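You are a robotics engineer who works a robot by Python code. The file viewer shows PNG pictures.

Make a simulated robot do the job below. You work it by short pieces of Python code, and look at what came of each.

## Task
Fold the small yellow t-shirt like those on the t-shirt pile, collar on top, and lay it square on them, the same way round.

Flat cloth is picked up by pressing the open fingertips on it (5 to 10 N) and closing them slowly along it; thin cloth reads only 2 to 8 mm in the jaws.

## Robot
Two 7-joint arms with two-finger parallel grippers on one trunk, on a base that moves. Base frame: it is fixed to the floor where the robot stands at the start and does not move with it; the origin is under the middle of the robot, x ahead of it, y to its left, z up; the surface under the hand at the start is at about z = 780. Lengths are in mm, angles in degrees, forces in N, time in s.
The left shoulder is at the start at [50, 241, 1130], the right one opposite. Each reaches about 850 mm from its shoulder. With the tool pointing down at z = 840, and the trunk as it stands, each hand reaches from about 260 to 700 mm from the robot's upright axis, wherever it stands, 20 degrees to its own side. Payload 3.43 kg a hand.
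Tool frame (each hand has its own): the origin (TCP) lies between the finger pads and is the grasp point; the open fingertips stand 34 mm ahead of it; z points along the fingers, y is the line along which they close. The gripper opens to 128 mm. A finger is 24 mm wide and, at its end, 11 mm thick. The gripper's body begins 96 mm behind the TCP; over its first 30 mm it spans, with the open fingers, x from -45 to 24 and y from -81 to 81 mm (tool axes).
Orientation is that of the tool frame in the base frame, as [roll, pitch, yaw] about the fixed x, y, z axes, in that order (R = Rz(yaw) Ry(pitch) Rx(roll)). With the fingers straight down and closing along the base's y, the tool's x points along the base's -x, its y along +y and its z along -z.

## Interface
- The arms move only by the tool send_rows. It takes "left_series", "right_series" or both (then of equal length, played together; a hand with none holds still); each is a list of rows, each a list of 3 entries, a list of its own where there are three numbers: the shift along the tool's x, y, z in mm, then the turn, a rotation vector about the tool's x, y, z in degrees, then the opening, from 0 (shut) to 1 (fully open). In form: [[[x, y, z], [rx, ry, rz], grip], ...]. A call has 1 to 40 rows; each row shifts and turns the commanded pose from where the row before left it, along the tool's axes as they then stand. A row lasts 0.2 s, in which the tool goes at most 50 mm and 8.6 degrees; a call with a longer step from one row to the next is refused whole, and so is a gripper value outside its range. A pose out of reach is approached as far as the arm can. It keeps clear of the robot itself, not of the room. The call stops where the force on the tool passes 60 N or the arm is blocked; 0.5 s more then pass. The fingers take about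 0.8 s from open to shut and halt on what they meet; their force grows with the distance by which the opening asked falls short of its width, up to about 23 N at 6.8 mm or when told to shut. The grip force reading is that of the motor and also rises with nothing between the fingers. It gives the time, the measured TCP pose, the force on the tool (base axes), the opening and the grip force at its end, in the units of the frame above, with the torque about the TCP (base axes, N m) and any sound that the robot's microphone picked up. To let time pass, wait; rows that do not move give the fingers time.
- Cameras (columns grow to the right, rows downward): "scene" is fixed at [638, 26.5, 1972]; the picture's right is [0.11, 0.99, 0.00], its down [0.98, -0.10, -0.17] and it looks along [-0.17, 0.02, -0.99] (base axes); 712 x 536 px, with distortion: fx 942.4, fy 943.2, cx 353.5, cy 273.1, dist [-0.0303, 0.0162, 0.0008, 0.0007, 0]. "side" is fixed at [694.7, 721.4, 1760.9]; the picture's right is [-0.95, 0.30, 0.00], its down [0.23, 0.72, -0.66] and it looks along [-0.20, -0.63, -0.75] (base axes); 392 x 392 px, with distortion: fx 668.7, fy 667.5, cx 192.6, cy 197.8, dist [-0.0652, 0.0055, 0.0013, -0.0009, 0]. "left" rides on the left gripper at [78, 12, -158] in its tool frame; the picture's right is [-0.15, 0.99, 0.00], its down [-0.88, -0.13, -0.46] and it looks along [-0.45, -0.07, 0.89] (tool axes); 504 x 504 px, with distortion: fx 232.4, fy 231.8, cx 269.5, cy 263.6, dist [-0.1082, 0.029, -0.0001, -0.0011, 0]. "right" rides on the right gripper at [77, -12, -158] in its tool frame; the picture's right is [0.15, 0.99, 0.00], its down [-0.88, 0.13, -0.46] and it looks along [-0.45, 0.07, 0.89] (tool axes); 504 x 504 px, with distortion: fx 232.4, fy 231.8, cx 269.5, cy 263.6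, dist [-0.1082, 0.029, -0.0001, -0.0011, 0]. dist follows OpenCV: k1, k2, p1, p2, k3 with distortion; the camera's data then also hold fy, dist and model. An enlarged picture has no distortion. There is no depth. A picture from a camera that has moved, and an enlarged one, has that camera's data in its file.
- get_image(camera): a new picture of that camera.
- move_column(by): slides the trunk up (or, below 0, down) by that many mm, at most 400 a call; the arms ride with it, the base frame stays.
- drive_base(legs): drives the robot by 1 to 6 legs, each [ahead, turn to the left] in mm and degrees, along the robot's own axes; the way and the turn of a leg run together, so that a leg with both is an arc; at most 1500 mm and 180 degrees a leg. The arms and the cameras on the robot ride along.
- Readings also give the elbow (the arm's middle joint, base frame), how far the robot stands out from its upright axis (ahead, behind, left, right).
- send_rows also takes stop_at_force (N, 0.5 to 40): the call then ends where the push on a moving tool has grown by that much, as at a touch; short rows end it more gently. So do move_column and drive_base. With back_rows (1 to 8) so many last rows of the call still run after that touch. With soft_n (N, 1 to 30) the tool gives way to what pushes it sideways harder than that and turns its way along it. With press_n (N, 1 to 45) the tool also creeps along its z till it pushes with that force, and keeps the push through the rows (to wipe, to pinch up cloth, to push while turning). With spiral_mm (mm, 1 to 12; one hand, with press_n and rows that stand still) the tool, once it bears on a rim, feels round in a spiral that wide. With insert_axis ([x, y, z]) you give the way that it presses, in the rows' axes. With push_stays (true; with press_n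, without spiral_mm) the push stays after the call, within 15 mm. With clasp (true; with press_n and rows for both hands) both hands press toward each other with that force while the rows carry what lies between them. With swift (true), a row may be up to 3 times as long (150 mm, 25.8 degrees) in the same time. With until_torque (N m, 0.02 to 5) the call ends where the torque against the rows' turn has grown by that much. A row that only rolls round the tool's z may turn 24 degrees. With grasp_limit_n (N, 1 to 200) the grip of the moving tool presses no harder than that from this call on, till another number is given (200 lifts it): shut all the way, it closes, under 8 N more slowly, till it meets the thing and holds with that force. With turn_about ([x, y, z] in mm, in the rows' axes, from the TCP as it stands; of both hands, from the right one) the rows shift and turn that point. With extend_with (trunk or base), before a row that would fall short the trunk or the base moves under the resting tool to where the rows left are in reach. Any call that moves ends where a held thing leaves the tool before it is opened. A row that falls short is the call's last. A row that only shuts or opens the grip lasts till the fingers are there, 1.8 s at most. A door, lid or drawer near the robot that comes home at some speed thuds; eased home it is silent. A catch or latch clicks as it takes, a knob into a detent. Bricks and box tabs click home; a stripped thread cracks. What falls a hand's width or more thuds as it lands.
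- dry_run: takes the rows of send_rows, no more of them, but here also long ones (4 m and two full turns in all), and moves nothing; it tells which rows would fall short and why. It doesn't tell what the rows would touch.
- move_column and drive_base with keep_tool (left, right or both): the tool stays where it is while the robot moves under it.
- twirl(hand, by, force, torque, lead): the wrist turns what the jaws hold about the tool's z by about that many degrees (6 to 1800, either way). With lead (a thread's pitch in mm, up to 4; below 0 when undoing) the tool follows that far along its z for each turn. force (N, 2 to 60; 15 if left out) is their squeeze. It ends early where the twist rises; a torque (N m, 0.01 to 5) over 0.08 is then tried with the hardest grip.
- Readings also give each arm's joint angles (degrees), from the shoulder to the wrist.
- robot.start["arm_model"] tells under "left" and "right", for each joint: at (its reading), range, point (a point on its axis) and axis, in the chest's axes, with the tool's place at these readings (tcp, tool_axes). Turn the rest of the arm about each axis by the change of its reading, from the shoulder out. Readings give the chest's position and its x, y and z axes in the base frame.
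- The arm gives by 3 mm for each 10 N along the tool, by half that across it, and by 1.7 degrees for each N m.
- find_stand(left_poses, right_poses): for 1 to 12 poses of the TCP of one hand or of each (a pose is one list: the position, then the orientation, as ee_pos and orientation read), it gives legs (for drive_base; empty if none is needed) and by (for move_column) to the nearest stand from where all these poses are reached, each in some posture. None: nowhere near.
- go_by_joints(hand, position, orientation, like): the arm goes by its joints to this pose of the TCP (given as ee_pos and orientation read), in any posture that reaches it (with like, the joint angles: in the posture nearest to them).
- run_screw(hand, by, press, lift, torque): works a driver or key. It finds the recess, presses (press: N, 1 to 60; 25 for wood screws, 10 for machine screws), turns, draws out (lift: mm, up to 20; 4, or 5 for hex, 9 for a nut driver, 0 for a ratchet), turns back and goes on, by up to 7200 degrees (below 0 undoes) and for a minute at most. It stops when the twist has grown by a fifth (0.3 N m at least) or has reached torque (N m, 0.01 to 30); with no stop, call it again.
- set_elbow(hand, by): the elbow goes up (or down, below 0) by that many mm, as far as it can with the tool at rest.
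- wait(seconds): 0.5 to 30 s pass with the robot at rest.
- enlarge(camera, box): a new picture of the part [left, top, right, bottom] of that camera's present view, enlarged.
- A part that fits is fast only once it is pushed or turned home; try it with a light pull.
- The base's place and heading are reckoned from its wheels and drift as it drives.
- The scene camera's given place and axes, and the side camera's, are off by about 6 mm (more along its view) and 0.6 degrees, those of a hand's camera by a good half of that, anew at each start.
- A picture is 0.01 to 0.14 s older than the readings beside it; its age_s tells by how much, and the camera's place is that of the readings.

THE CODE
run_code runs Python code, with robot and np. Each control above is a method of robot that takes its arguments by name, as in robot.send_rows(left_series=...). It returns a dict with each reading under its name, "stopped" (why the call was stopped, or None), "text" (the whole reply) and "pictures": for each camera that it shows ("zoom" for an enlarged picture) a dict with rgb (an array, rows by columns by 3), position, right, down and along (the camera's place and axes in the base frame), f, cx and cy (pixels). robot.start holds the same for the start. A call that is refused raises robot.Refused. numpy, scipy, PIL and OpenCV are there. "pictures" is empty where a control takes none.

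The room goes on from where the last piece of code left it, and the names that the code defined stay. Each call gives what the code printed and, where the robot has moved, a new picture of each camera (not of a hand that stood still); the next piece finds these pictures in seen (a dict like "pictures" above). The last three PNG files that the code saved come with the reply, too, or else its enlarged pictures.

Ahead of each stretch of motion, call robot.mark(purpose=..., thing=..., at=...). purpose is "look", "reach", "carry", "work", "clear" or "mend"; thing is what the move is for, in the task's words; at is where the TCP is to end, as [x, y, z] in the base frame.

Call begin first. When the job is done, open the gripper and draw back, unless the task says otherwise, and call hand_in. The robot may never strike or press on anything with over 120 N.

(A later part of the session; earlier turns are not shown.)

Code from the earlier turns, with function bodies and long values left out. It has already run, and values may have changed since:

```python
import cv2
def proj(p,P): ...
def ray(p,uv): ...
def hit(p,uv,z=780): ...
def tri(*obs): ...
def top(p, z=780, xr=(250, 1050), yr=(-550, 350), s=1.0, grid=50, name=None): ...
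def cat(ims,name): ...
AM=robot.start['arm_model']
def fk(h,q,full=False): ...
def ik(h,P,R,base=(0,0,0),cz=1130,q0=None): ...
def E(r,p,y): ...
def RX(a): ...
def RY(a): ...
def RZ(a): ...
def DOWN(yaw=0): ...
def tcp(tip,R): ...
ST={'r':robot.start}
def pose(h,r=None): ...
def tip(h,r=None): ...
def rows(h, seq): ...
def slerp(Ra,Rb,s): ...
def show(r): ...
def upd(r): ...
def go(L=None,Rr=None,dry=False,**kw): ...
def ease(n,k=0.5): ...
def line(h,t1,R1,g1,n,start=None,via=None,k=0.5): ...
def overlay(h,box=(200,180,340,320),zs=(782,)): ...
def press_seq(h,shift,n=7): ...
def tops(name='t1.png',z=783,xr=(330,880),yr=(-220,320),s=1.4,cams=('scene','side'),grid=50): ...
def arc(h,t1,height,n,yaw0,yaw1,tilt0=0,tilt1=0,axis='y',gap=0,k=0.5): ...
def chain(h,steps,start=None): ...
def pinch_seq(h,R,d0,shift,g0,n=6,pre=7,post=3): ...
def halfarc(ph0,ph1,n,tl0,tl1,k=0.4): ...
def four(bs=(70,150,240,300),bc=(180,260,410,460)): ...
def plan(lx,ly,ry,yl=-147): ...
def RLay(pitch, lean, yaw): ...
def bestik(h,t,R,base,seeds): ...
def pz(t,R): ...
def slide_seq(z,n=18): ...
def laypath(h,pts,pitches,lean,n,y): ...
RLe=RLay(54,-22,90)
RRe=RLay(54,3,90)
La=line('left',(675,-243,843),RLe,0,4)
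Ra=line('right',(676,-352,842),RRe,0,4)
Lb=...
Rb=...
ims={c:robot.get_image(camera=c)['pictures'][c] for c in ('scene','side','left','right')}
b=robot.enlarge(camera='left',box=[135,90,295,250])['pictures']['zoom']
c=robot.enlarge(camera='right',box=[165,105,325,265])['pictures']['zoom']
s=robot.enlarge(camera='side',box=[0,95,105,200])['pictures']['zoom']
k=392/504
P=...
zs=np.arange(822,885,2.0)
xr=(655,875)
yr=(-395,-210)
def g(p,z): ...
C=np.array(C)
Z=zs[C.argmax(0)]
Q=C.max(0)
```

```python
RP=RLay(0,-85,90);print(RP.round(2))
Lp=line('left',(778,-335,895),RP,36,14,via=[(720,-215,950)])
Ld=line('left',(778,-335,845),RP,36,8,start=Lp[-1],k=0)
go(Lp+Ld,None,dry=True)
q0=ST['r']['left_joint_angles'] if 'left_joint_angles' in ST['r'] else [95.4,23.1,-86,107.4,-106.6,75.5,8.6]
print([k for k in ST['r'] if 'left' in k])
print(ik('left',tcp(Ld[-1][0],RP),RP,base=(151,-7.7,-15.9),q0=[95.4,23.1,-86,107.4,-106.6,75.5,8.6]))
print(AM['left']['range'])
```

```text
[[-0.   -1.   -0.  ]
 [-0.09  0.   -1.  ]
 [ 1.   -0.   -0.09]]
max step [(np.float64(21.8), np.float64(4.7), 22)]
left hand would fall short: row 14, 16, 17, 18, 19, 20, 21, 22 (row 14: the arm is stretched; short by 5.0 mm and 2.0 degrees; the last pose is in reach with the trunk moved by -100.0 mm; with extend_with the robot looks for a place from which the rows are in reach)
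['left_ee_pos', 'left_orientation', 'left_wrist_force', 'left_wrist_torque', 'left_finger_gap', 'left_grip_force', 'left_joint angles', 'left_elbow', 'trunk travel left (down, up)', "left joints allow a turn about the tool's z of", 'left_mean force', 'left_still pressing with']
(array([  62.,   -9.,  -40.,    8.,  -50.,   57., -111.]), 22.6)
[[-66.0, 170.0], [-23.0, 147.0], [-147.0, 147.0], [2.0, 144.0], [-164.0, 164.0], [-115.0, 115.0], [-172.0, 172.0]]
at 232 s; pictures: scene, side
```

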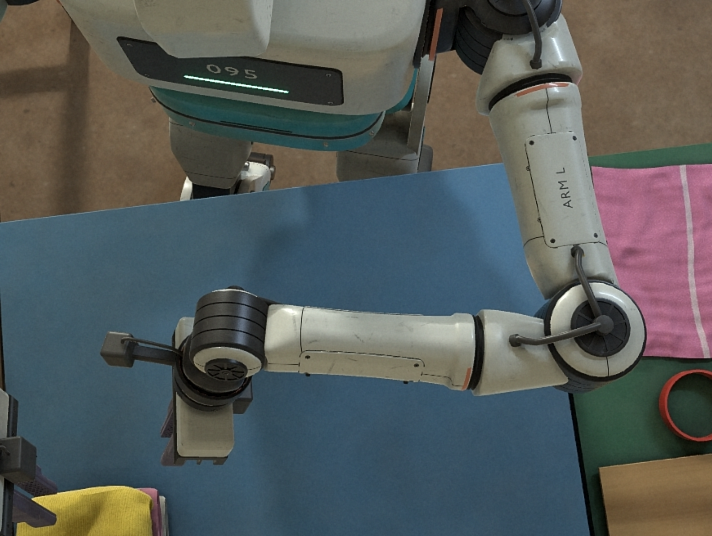

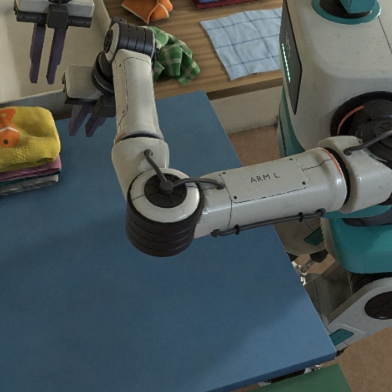

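```python
for psi,ln,t in [(14,-82,(790,-325)),(18,-82,(794,-322)),(22,-81,(798,-322))]:
    RP=RZ(psi)@RLay(0,ln,90)
    Lp=line('left',(*t,895),RP,36,14,via=[(720,-215,950)]);Ld=line('left',(*t,843),RP,36,8,start=Lp[-1],k=0)
    print(psi,ik('left',tcp(Ld[-1][0],RP),RP,base=(151,-7.7,-15.9),q0=[95.4,23.1,-86,107.4,-106.6,75.5,8.6]))
    T=Ld[-1][0];print(' body corners',[(T+RP@np.array([x,y,-130])).round() for x,y in((-24,81),(-24,-81),(-45,20),(-45,-20))])
    go(Lp+Ld,None,dry=True)
```

```text
14 (array([ 49.,  -4., -32.,  37., -72.,  37., -92.]), 0.0)
 body corners [array([ 679., -216.,  837.]), array([ 837., -177.,  837.]), array([ 738., -199.,  817.]), array([ 777., -189.,  817.])]
max step [(np.float64(21.5), np.float64(4.4), 22)]
every row is in reach
18 (array([  71.,    6., -109.,   43., -128.,  -25.,   34.]), 0.0)
 body corners [array([ 676., -221.,  837.]), array([ 830., -171.,  837.]), array([ 733., -200.,  817.]), array([ 771., -187.,  817.])]
max step [(np.float64(21.5), np.float64(4.4), 22)]
every row is in reach
22 (array([  69.,    7., -102.,   48., -123.,  -17.,   24.]), 0.0)
 body corners [array([ 673., -230.,  840.]), array([ 824., -169.,  840.]), array([ 729., -204.,  819.]), array([ 766., -189.,  819.])]
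max step [(np.float64(21.7), np.float64(4.4), 22)]
every row is in reach
at 232 s; pictures: scene, side
```

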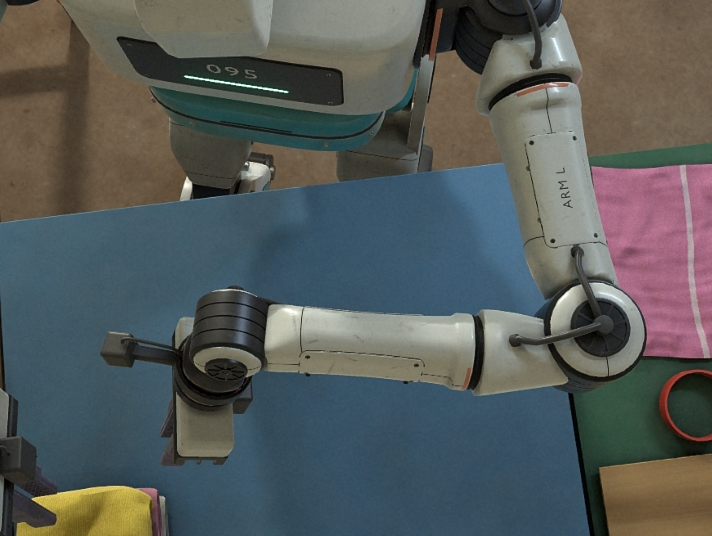

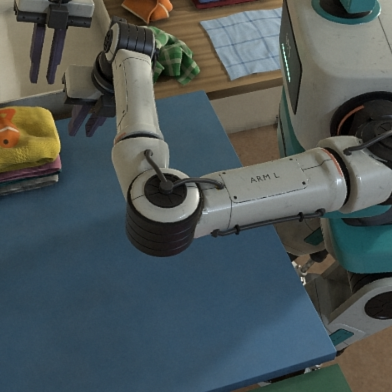

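```python
RP=RZ(14)@RLay(0,-84,90)
Lp=line('left',(793,-323,888),RP,36,14,via=[(720,-215,955)]);Ld=line('left',(793,-323,843),RP,36,9,start=Lp[-1],k=0)
go(Lp+Ld,None,dry=True)
robot.mark(purpose="work",thing="pat the folded yellow t-shirt flat on the pile",at=[785,-290,848])
r=go(Lp,None)
r=go(line('left',(793,-323,843),RP,36,9,k=0),None,stop_at_force=14)
c=robot.enlarge(camera='right',box=[165,105,325,265])['pictures']['zoom']
s=robot.enlarge(camera='side',box=[0,95,105,200])['pictures']['zoom']
cat([c['rgb'],cv2.resize(s['rgb'],(504,504),interpolation=cv2.INTER_CUBIC)],'w6.png')
```

```text
max step [(np.float64(22.0), np.float64(4.5), 23)]
every row is in reach
stopped: None clock 236.0 base [151.1, -7.7, -15.9] chest [151.5, -9.4, 1130.4]
left tip [ 792.8 -322.4  888. ] [179.2, -83.7, -75.1] F [-2.1, 1.1, -1.6] gap 35.7 gf 0.1 q [51.5, 2.4, -45.2, 46.1, -62.4, 31.5, -84.9]
right tip [ 669.2 -300.   975.3] [-161.8, 2.8, -88.7] F [0.0, 0.7, 0.5] gap 19.8 gf 0.1 q [91.9, 33.9, -74.4, 88.2, -97.7, 90.5, 126.6]
["left joints allow a turn about the tool's z of: [90.0, -310.0]"]
stopped: None clock 238.3 base [151.0, -7.7, -15.9] chest [151.2, -9.2, 1130.4]
left tip [ 793.5 -323.   844.7] [-179.9, -84.3, -76.3] F [-0.5, 2.6, 3.0] gap 35.3 gf 0.0 q [50.6, -3.4, -37.9, 32.5, -57.7, 37.5, -100.9]
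right tip [ 668.9 -299.8  975.4] [-161.8, 2.8, -88.7] F [0.2, 0.8, 0.3] gap 19.8 gf 0.0 q [91.9, 33.9, -74.4, 88.2, -97.7, 90.5, 126.6]
["left joints allow a turn about the tool's z of: [70.0, -290.0]"]
at 239 s; pictures: scene, left, side, w6.png
```

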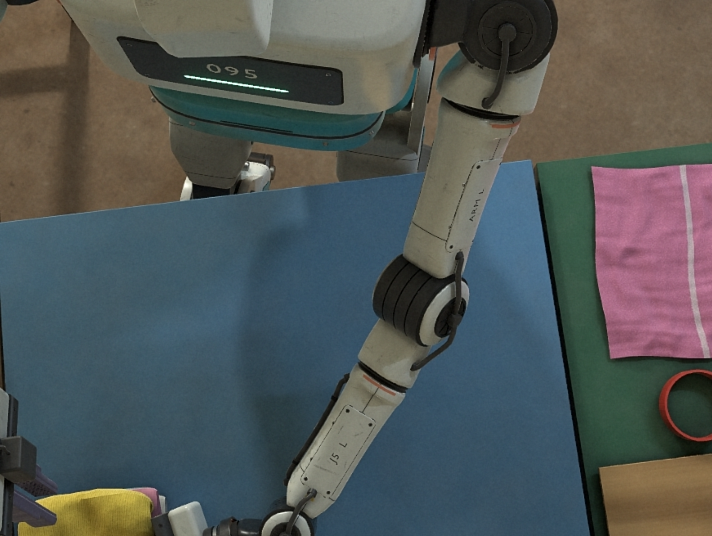

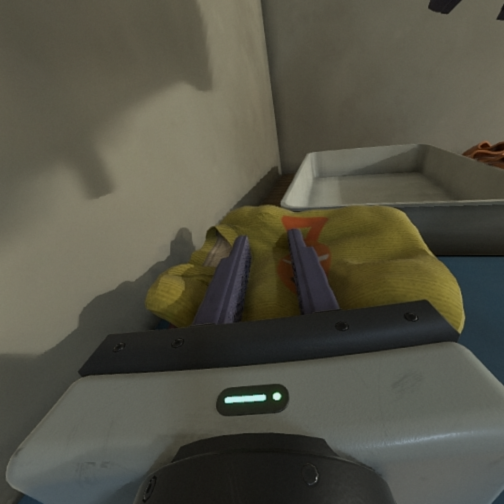

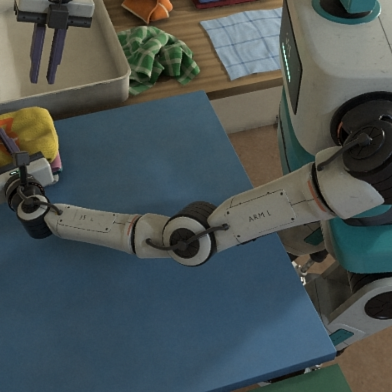

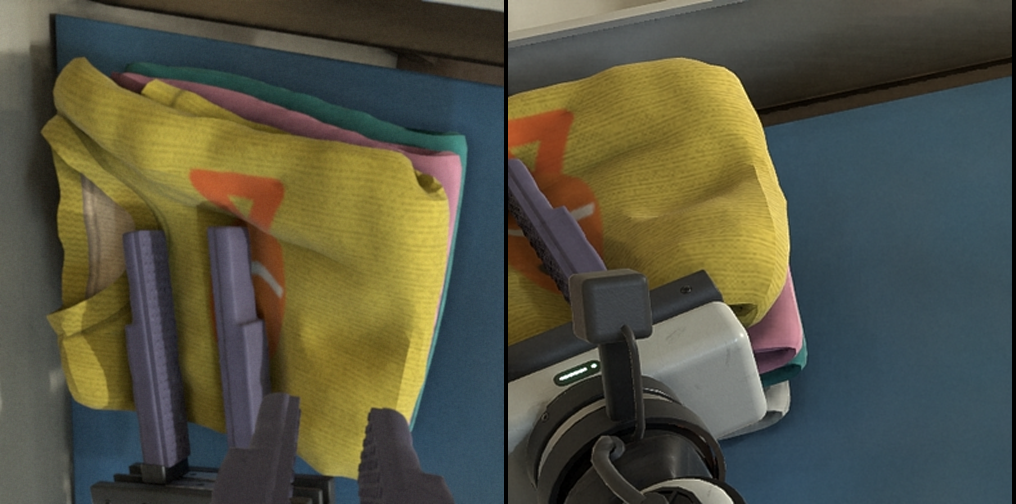

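```python
robot.mark(purpose="clear",thing="folded yellow t-shirt on the pile",at=[735,-175,955])
RQ=RZ(10)@RLay(0,-60,90)
Lq=line('left',(745,-205,935),RQ,36,9,via=[(793,-323,905),(785,-305,925)])
r=go(Lq,None)
c=robot.enlarge(camera='right',box=[165,105,325,265])['pictures']['zoom']
s=robot.enlarge(camera='side',box=[0,95,105,200])['pictures']['zoom']
b=robot.enlarge(camera='left',box=[150,170,370,390])['pictures']['zoom']
cat([b['rgb'],c['rgb'],cv2.resize(s['rgb'],(504,504),interpolation=cv2.INTER_CUBIC)],'w7.png')
```

```text
stopped: None clock 240.8 base [151.0, -7.7, -15.9] chest [151.6, -9.4, 1130.4]
left tip [ 744.9 -204.7  933.6] [-179.5, -59.8, -80.0] F [-1.0, 0.7, -0.8] gap 35.7 gf 0.1 q [71.6, 33.1, -73.3, 84.7, -84.4, 37.7, -25.3]
right tip [ 669.3 -300.1  975.2] [-161.8, 2.8, -88.7] F [0.2, 0.9, 0.4] gap 19.8 gf 0.1 q [91.9, 34.0, -74.3, 88.2, -97.7, 90.5, 126.6]
["left joints allow a turn about the tool's z of: [140.0, -290.0]"]
at 241 s; pictures: scene, left, side, w7.png
```

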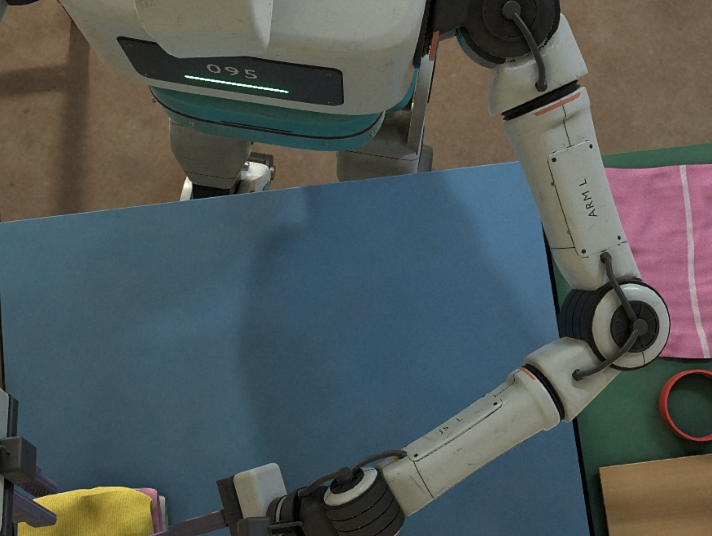

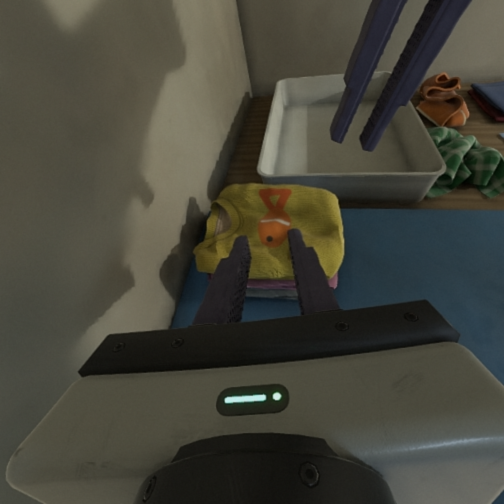

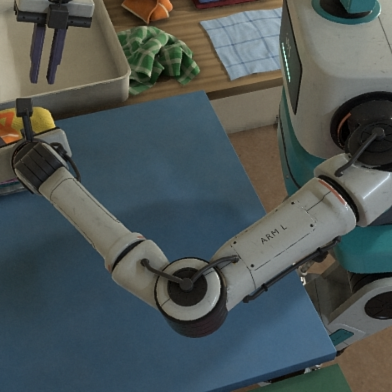

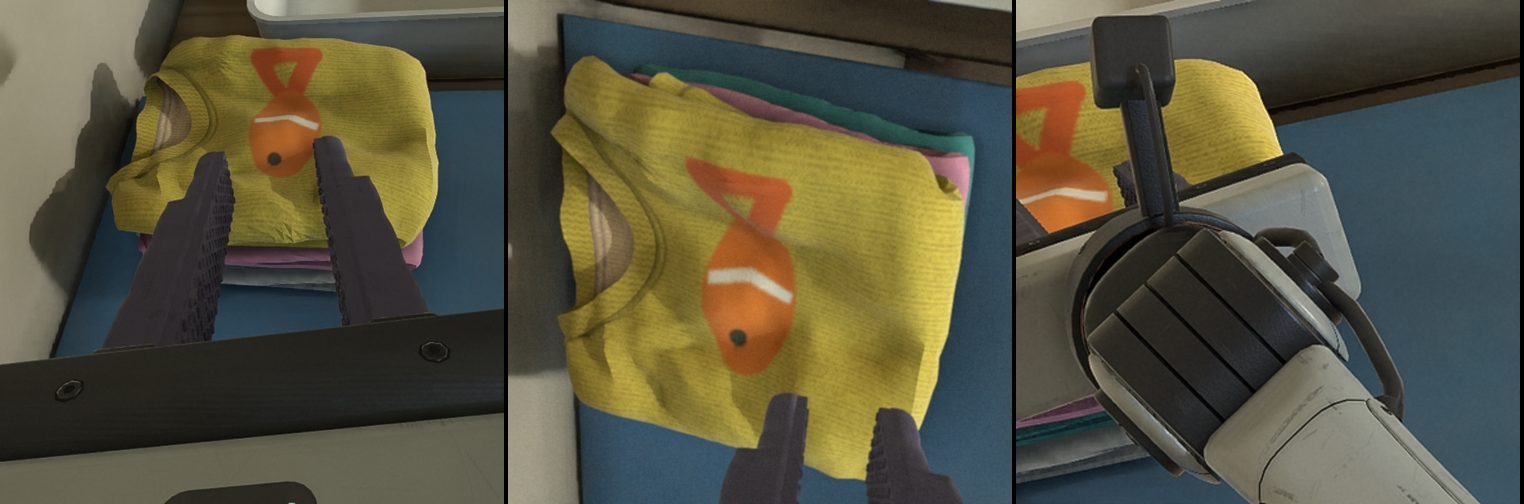

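```python
P={'eye':[(b,(274,159)),(c,(738-508,337))],
'kink':[(b,(289,117)),(c,(751-508,273))],
'stripe near':[(b,(317,127)),(c,(792-508,297))],
'stripe far':[(b,(255,122)),(c,(709-508,277))],
'tail near':[(b,(321,49)),(c,(790-508,180))],
'tail far':[(b,(251,48)),(c,(686-508,160))],
'collar tip -y':[(b,(146,80)),(c,(552-508,131))],
'collar tip +y':[(b,(108,183)),(c,(559-508,319))]}
for n,v in P.items():
    p,e=tri(*v);print(n,p.round(),e)
cat([top(p,850,(630,910),(-420,-180),2.6,grid=25) for p in (c,b)],'w8.png')
```

```text
eye [ 764. -278.  845.] [1.4, 1.4]
kink [ 758. -312.  848.] [0.6, 0.6]
stripe near [ 738. -305.  845.] [1.7, 1.7]
stripe far [ 779. -306.  850.] [1.1, 1.1]
tail near [ 737. -357.  865.] [1.4, 1.4]
tail far [ 785. -357.  867.] [1.8, 1.8]
collar tip -y [ 871. -355.  843.] [1.0, 1.0]
collar tip +y [ 874. -260.  841.] [1.2, 1.2]
at 241 s; pictures: w8.png
```

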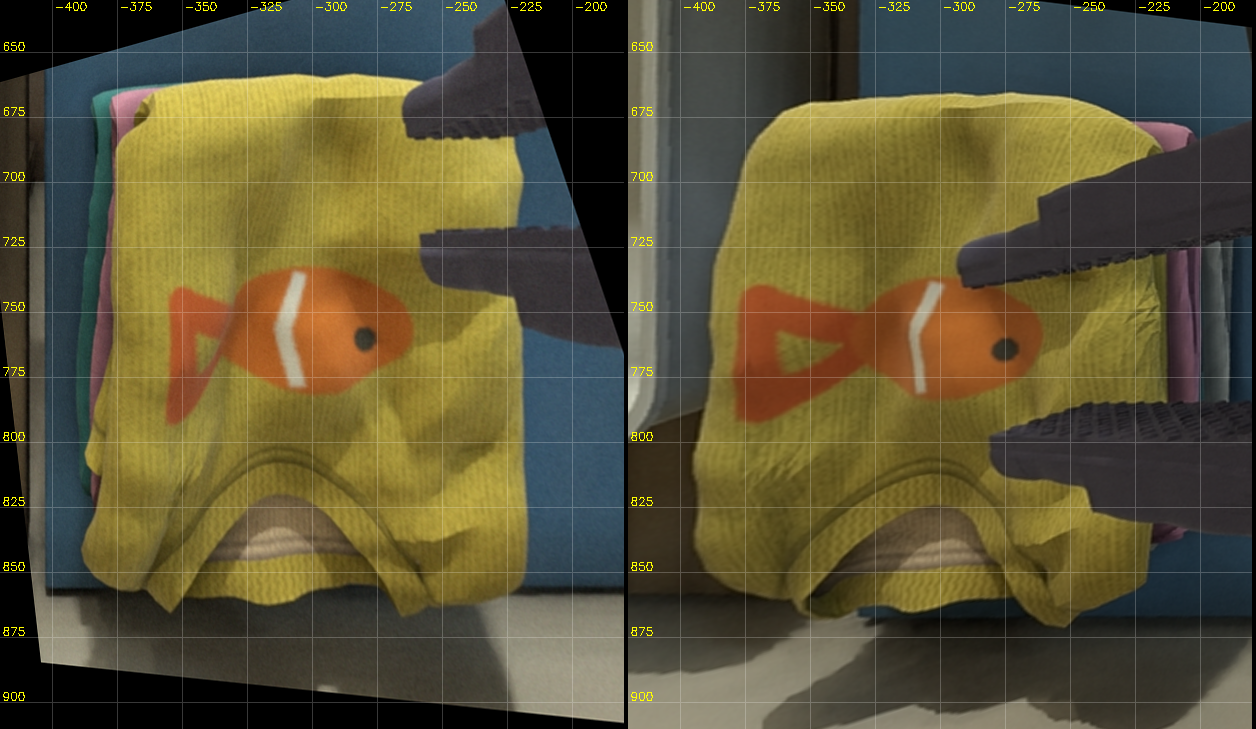

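```python
def hity(p,uv,y):
    a=hit(p,uv,800);o=np.array(p['position'],float);d=a-o;return o+d*(y-o[1])/d[1]
for uv in [(178,45),(215,37),(270,39),(330,41),(380,45),(410,52),(422,65)]: print(uv,hity(b,uv,-362).round(),hity(b,uv,-370).round())
RP2=RZ(10)@RLay(0,-73,90)
T=np.array([785,-378,843.])
for gpp in (70,):
    print('fingers',[(T+RP2@np.array([-12,s*(gpp/2+5),z])).round() for s in (1,-1) for z in (0,-25,-60)])
print('body',[(T+RP2@np.array([x,y,z])).round() for x,y,z in((-24,81,-130),(-24,-81,-130),(-45,20,-130),(-45,-20,-130),(-45,0,-160))])
Lp=line('left',(785,-378,890),RP2,70,9,via=[(770,-320,935)]);Ld=line('left',T,RP2,70,9,start=Lp[-1],k=0)
go(Lp+Ld,None,dry=True)
print('tub rim',tri((b,(250,5)),(c,(0,0))) if False else '')
pl=robot.get_image(camera='left')['pictures']['left'];pr=robot.get_image(camera='right')['pictures']['right']
print([hit(pr,uv,870).round() for uv in ((235,90),(300,103),(400,119))],[hit(pl,uv,870).round() for uv in ((265,173),(340,176),(430,177))])
```

```text
(178, 45) [ 840. -362.  869.] [ 844. -370.  863.]
(215, 37) [ 812. -362.  875.] [ 815. -370.  868.]
(270, 39) [ 774. -362.  871.] [ 775. -370.  865.]
(330, 41) [ 733. -362.  868.] [ 733. -370.  861.]
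(380, 45) [ 699. -362.  863.] [ 699. -370.  856.]
(410, 52) [ 679. -362.  856.] [ 678. -370.  849.]
(422, 65) [ 670. -362.  844.] [ 669. -370.  837.]
fingers [array([ 745., -381.,  832.]), array([ 741., -358.,  839.]), array([ 735., -325.,  849.]), array([ 824., -368.,  832.]), array([ 820., -344.,  839.]), array([ 814., -311.,  849.])]
body [array([ 682., -263.,  858.]), array([ 842., -235.,  858.]), array([ 741., -246.,  838.]), array([ 781., -239.,  838.]), array([ 756., -214.,  847.])]
max step [(np.float64(26.7), np.float64(1.5), 18)]
left hand would fall short: row 16 (row 16: the arm is stretched; short by 3.0 mm and 0.0 degrees; the last pose is in reach with the trunk moved by -50.0 mm; with extend_with the robot looks for a place from which the rows are in reach)
tub rim 
[array([ 767., -428.,  870.]), array([ 688., -423.,  870.]), array([ 584., -424.,  870.])] [array([ 781., -393.,  870.]), array([ 666., -379.,  870.]), array([ 537., -376.,  870.])]
at 241 s; pictures: scene, side
```

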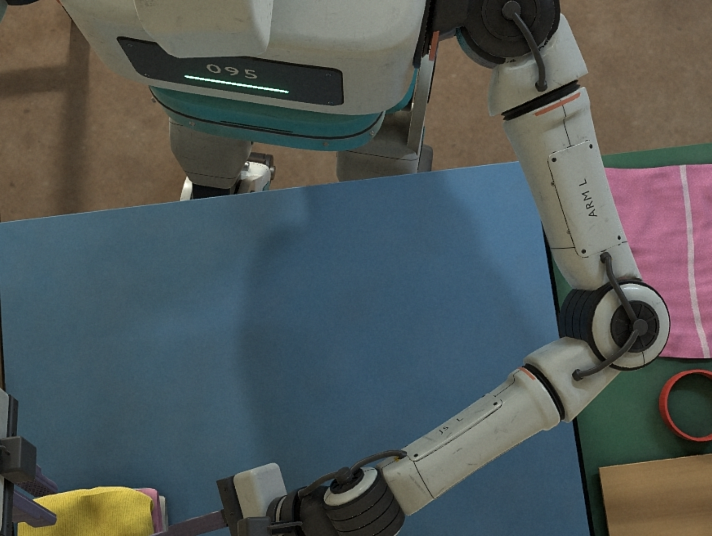

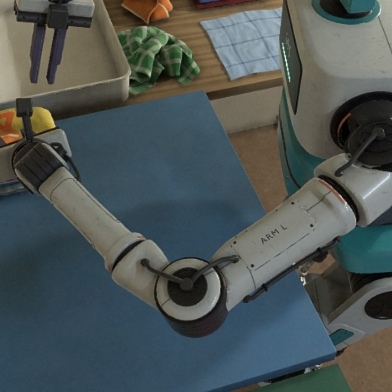

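```python
RP2=RZ(15)@RLay(0,-73,90);T=np.array([784,-373,843.])
Lp=line('left',T+[0,0,48],RP2,66,9,via=[(770,-320,935)]);Ld=line('left',T,RP2,66,9,start=Lp[-1],k=0)
t=robot.dry_run(left_series=rows('left',Lp+Ld))['text'];print(t)
if 'every row' in t:
    robot.mark(purpose="work",thing="pat the folded yellow t-shirt flat on the pile",at=[776,-342,853])
    r=go(Lp,None)
    r=go(line('left',T,RP2,66,9,k=0),None,stop_at_force=14)
    c0=robot.enlarge(camera='right',box=[165,105,325,265])['pictures']['zoom']
    robot.mark(purpose="clear",thing="folded yellow t-shirt on the pile",at=[735,-175,955])
    r=go(line('left',(745,-200,945),RQ,66,10,via=[T+[0,0,65],(778,-345,935)]),None)
    c=robot.enlarge(camera='right',box=[165,105,325,265])['pictures']['zoom']
    b=robot.enlarge(camera='left',box=[150,170,370,390])['pictures']['zoom']
    cat([c0['rgb'],c['rgb'],b['rgb']],'w9.png')
```

```text
every row is in reach
stopped: None clock 242.9 base [151.1, -7.7, -15.9] chest [151.6, -9.4, 1130.4]
left tip [ 782.4 -374.   890.3] [178.7, -73.0, -73.9] F [-1.4, 2.5, 0.5] gap 65.7 gf 0.0 q [62.4, -2.0, -60.7, 41.8, -74.9, 26.0, -58.5]
right tip [ 669.3 -299.9  975.3] [-161.8, 2.8, -88.7] F [0.0, 1.0, 0.3] gap 19.8 gf 0.1 q [91.9, 33.9, -74.4, 88.2, -97.7, 90.5, 126.6]
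["left joints allow a turn about the tool's z of: [110.0, -290.0]"]
stopped: None clock 245.2 base [151.1, -7.7, -15.9] chest [151.3, -9.3, 1130.5]
left tip [ 784.  -373.9  844.5] [-179.4, -73.2, -75.8] F [-1.2, 2.1, 3.6] gap 65.5 gf 0.1 q [58.9, -7.7, -52.2, 30.1, -69.0, 28.8, -77.7]
right tip [ 669.1 -299.9  975.4] [-161.8, 2.8, -88.7] F [0.0, 0.8, 0.4] gap 19.8 gf 0.0 q [91.9, 33.9, -74.4, 88.2, -97.7, 90.5, 126.6]
["left joints allow a turn about the tool's z of: [90.0, -280.0]"]
stopped: None clock 248.0 base [151.1, -7.7, -15.9] chest [151.6, -9.5, 1130.4]
left tip [ 744.8 -199.5  944.6] [-180.0, -60.1, -79.9] F [-1.2, 1.0, -0.9] gap 65.7 gf 0.1 q [71.7, 33.9, -71.8, 85.2, -83.3, 39.3, -25.9]
right tip [ 669.2 -300.2  975.2] [-161.8, 2.8, -88.7] F [0.0, 1.3, 0.7] gap 19.8 gf 0.0 q [91.9, 34.0, -74.3, 88.2, -97.7, 90.5, 126.6]
["left joints allow a turn about the tool's z of: [140.0, -290.0]"]
at 248 s; pictures: scene, left, side, w9.png
```

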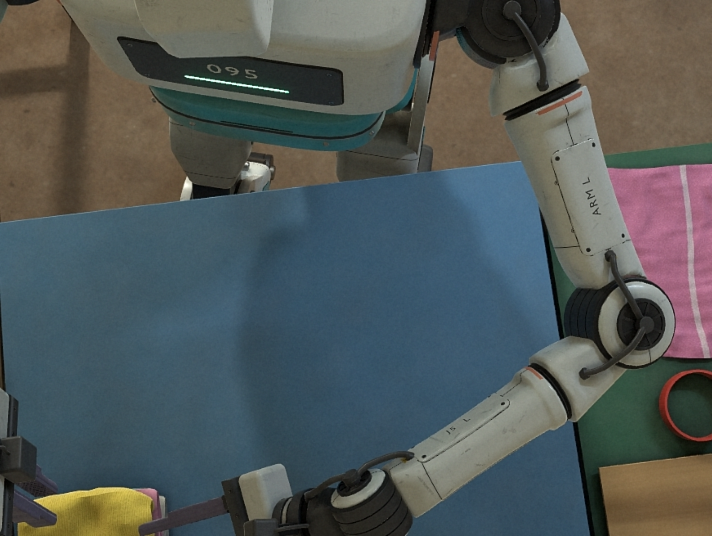

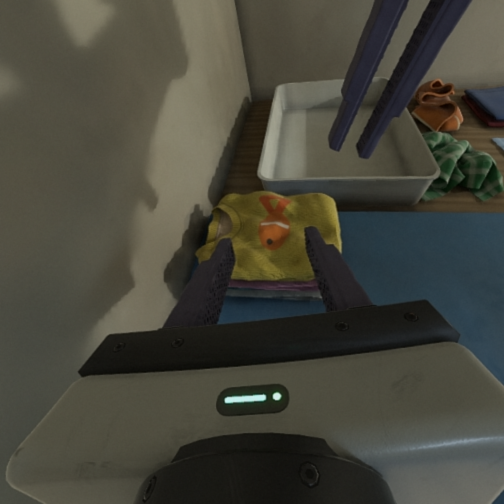

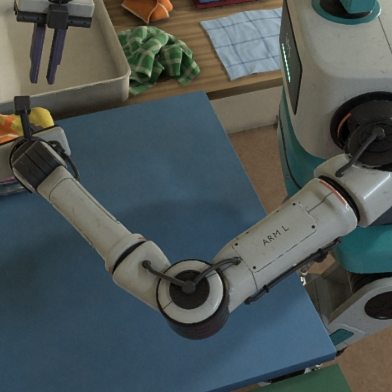

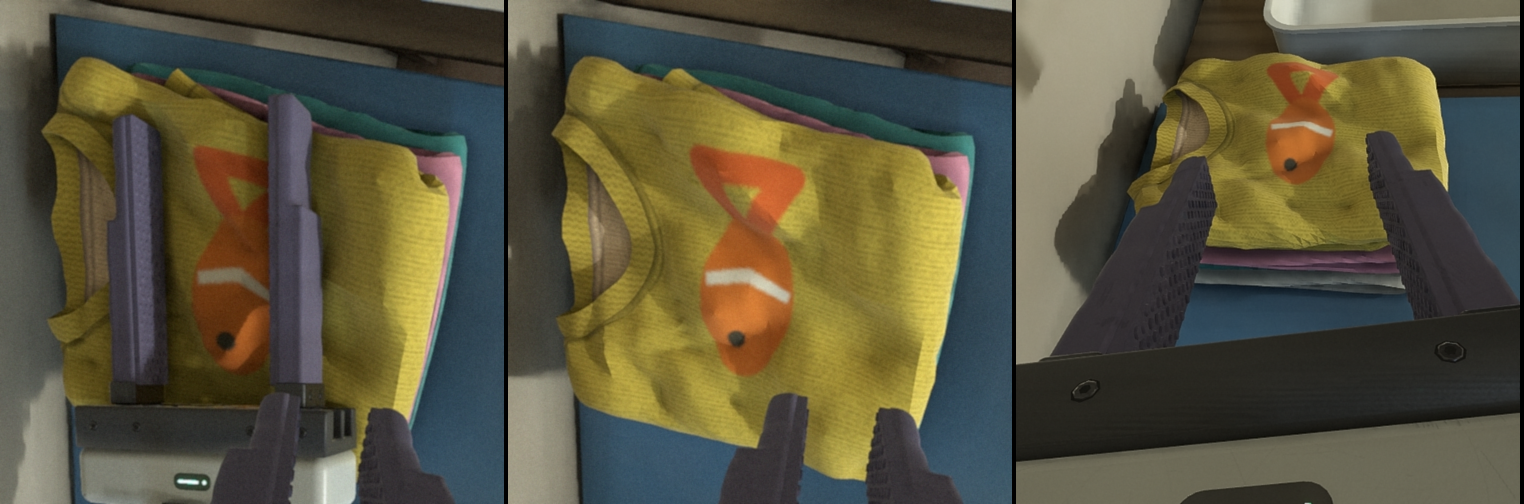

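```python
o=1016
P={'eye':[(b,(1290-o,165)),(c,(736-508,339))],
'kink':[(b,(1306-o,123)),(c,(749-508,274))],
'tail near':[(b,(1337-o,68)),(c,(804-508,175))],
'tail far':[(b,(1267-o,66)),(c,(692-508,147))],
'collar tip -y':[(b,(1164-o,95)),(c,(552-508,131))],
'collar tip +y':[(b,(1128-o,190)),(c,(559-508,319))]}
for n,v in P.items():
    p,e=tri(*v);print(n,p.round(),e)
for uv in [(1197,61),(1230,60),(1270,53),(1320,58),(1365,61),(1405,57),(1428,66)]: print(uv,hity(b,(uv[0]-o,uv[1]),-365).round(),hity(b,(uv[0]-o,uv[1]),-373).round())
cat([top(p,845,(630,910),(-420,-180),2.6,grid=25) for p in (c,b)],'x1.png')
```

```text
eye [ 765. -277.  845.] [1.5, 1.5]
kink [ 758. -311.  849.] [0.2, 0.2]
tail near [ 737. -359.  853.] [2.4, 2.4]
tail far [ 789. -361.  855.] [1.7, 1.7]
collar tip -y [ 876. -354.  836.] [0.5, 0.5]
collar tip +y [ 877. -260.  839.] [1.7, 1.7]
(1197, 61) [ 844. -365.  860.] [ 848. -373.  853.]
(1230, 60) [ 818. -365.  860.] [ 821. -373.  853.]
(1270, 53) [ 787. -365.  865.] [ 789. -373.  858.]
(1320, 58) [ 751. -365.  859.] [ 752. -373.  852.]
(1365, 61) [ 719. -365.  855.] [ 719. -373.  848.]
(1405, 57) [ 691. -365.  857.] [ 690. -373.  851.]
(1428, 66) [ 674. -365.  849.] [ 673. -373.  841.]
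at 248 s; pictures: x1.png
```

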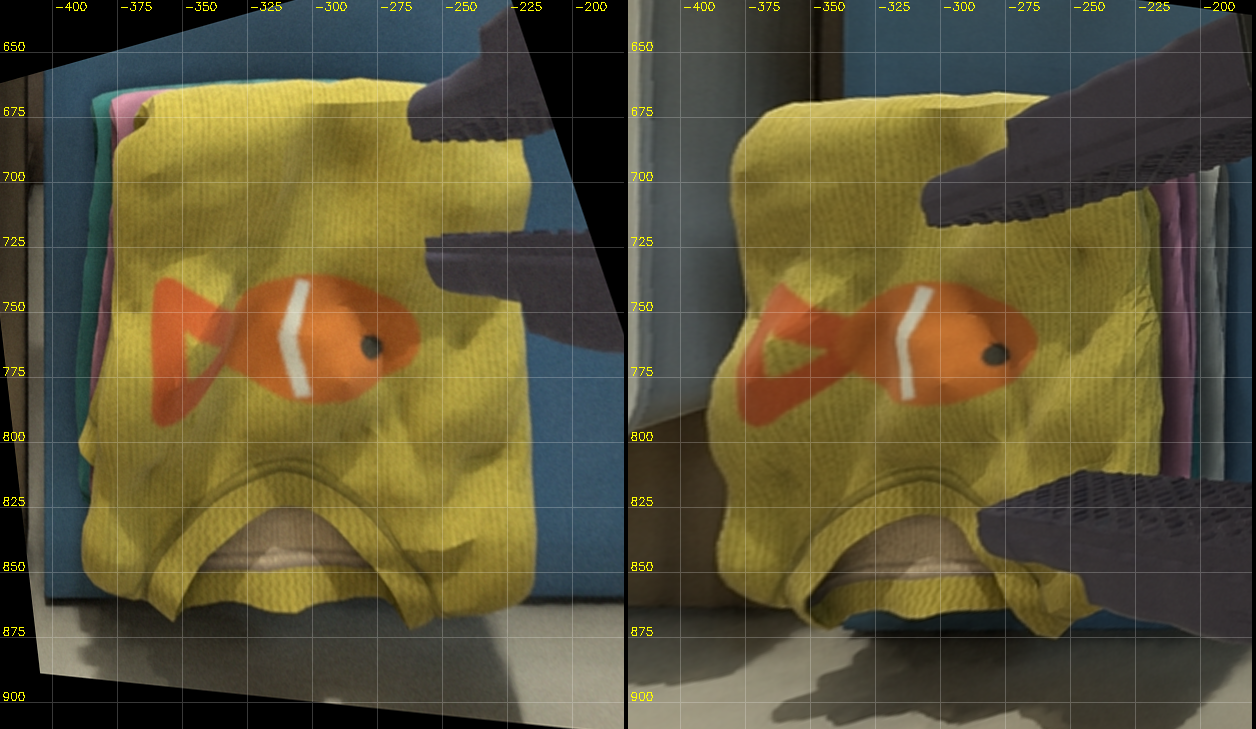

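```python
sc=robot.enlarge(camera='scene',box=[10,456,170,536])['pictures']['zoom']
b2=robot.enlarge(camera='left',box=[255,180,365,290])['pictures']['zoom']
c2=robot.enlarge(camera='right',box=[225,130,335,265])['pictures']['zoom']
cat([b2['rgb'],c2['rgb'],sc['rgb']],'x2.png')
zs=np.arange(826,880,1.0);xr=(655,875);yr=(-395,-210)
def g(p,z):
    im=top(p,z,xr,yr,2,grid=0).astype(np.float32);l=np.log(im+5).mean(2)
    return cv2.GaussianBlur(l,(0,0),2.5)-cv2.GaussianBlur(l,(0,0),14)
C=[]
for z in zs:
    A,B=g(b,z),g(c,z);f=lambda x:cv2.GaussianBlur(x,(0,0),16)
    C.append(f(A*B)/np.sqrt(f(A*A)*f(B*B)+1e-12))
C=np.array(C);Z=zs[C.argmax(0)];Q=C.max(0)
print('   ',list(range(-370,-220,20)))
for x in range(680,860,20):
    print(x,[f"{int(Z[int((x-xr[0])*2),int((y-yr[0])*2)])}{'' if Q[int((x-xr[0])*2),int((y-yr[0])*2)]>.7 else '?'}" for y in range(-370,-220,20)])
```

```text
[-370, -350, -330, -310, -290, -270, -250, -230]
680 ['828?', '829', '830', '842?', '826?', '835?', '849?', '844?']
700 ['849?', '852', '853', '860?', '826?', '826?', '857?', '863?']
720 ['846?', '848?', '849?', '848?', '842?', '841?', '840?', '854?']
740 ['842?', '848?', '848', '847', '847', '850?', '849?', '845?']
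760 ['845?', '866?', '849?', '849', '848?', '847', '848', '845']
780 ['849?', '854?', '849?', '852', '852?', '848?', '850', '844?']
800 ['846?', '852?', '842', '845?', '845?', '847?', '879?', '851?']
820 ['843', '841', '841', '841?', '848?', '836?', '849?', '873?']
840 ['843', '843', '843', '838?', '849?', '851?', '853?', '842?']
at 248 s; pictures: x2.png
```

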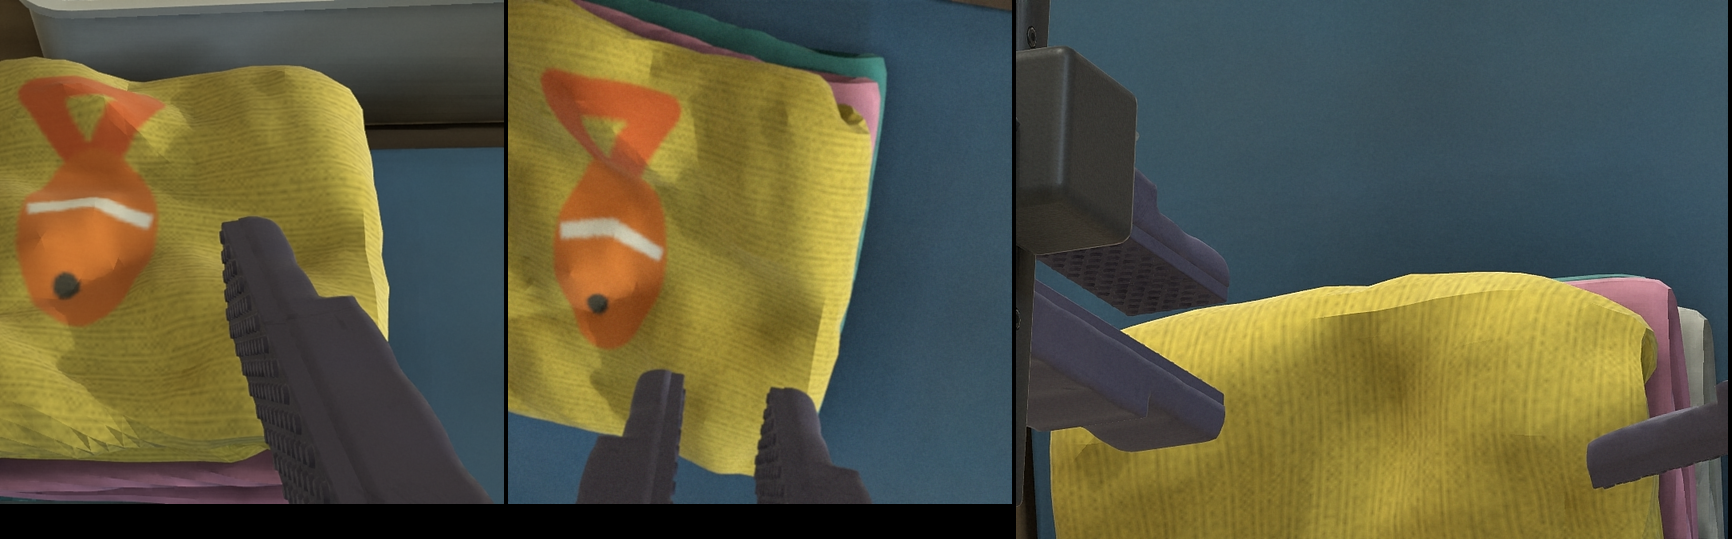

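```python
Lz=line('left',(560,20,975),RLay(5,-35,90),128,10);Rz=line('right',(560,-290,1000),RLay(18,3,90),128,10)
t=robot.dry_run(left_series=rows('left',Lz),right_series=rows('right',Rz))['text'];print(t)
if 'every row' in t:
    robot.mark(purpose="clear",thing="t-shirt pile with the folded yellow t-shirt",at=[555,-130,1015])
    r=go(Lz,Rz)
    s=robot.enlarge(camera='side',box=[0,95,105,200])['pictures']['zoom']
    c=robot.enlarge(camera='right',box=[100,110,260,270])['pictures']['zoom']
    b=robot.enlarge(camera='left',box=[90,40,270,220])['pictures']['zoom']
    cat([b['rgb'],c['rgb'],cv2.resize(s['rgb'],(504,504),interpolation=cv2.INTER_CUBIC)],'x3.png')
```

```text
every row is in reach
stopped: None clock 250.4 base [151.1, -7.7, -15.9] chest [151.7, -9.4, 1130.3]
left tip [560.3  19.8 976.3] [-174.0, -34.6, -93.4] F [-0.2, 0.1, -0.5] gap 127.9 gf 0.1 q [84.8, 71.1, -69.1, 131.7, -76.9, 68.2, -14.7]
right tip [ 560.7 -290.  1000.2] [-162.1, 2.9, -89.2] F [0.9, 0.5, -0.9] gap 127.7 gf 0.1 q [93.4, 46.0, -69.6, 113.2, -91.0, 96.6, 140.6]
["left joints allow a turn about the tool's z of: [150.0, -190.0]", "right joints allow a turn about the tool's z of: [30.0, -310.0]"]
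at 250 s; pictures: scene, right, left, side, x3.png
```

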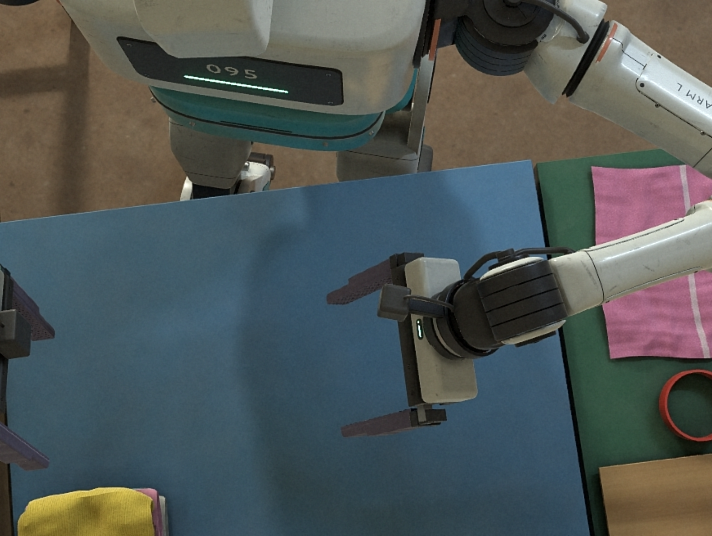

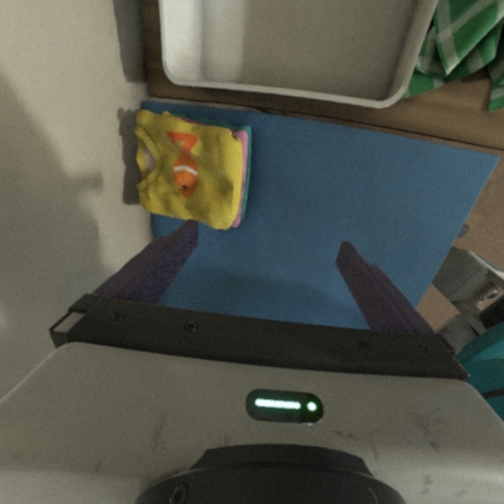

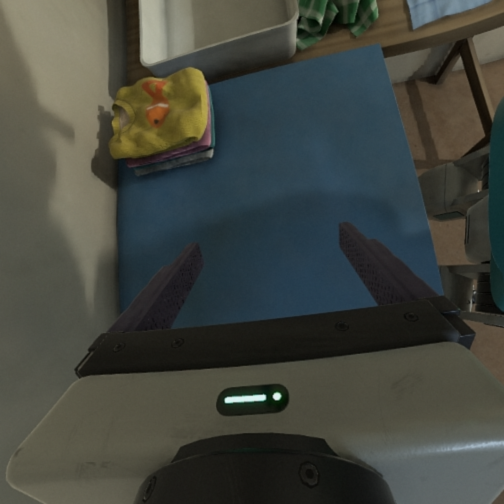

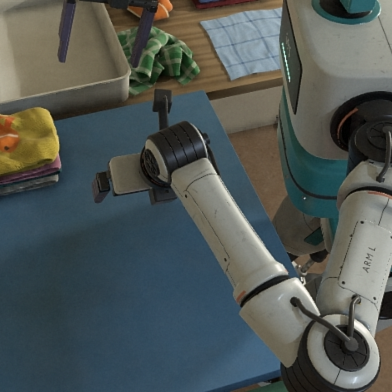

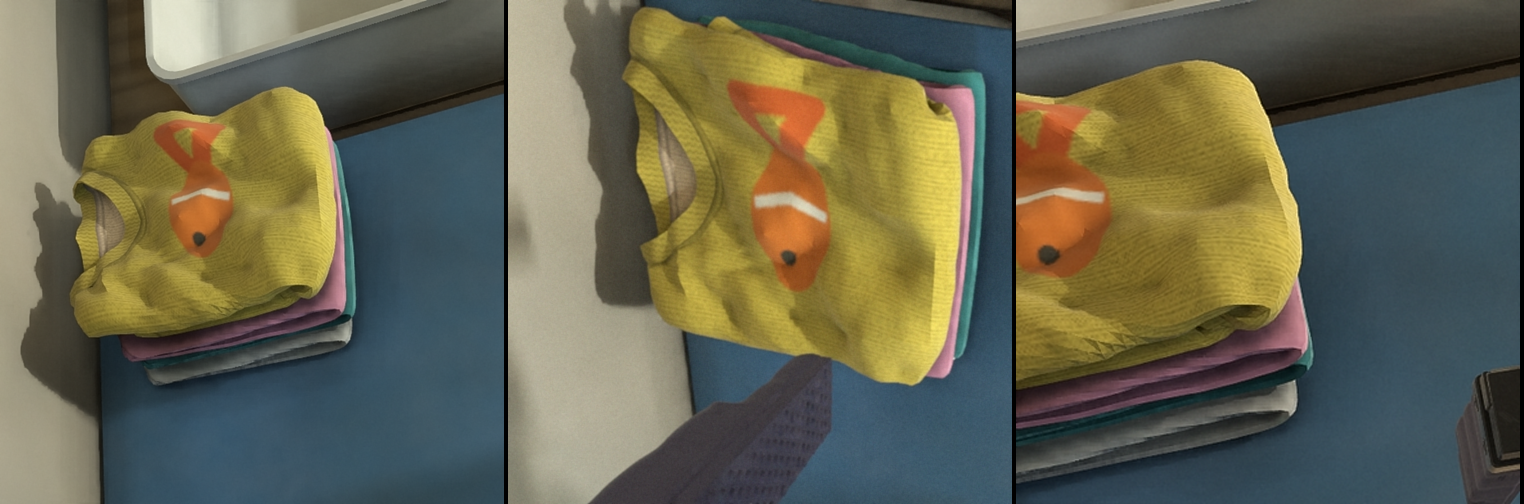

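Request:
hand_in()

```text
Handed in.
```

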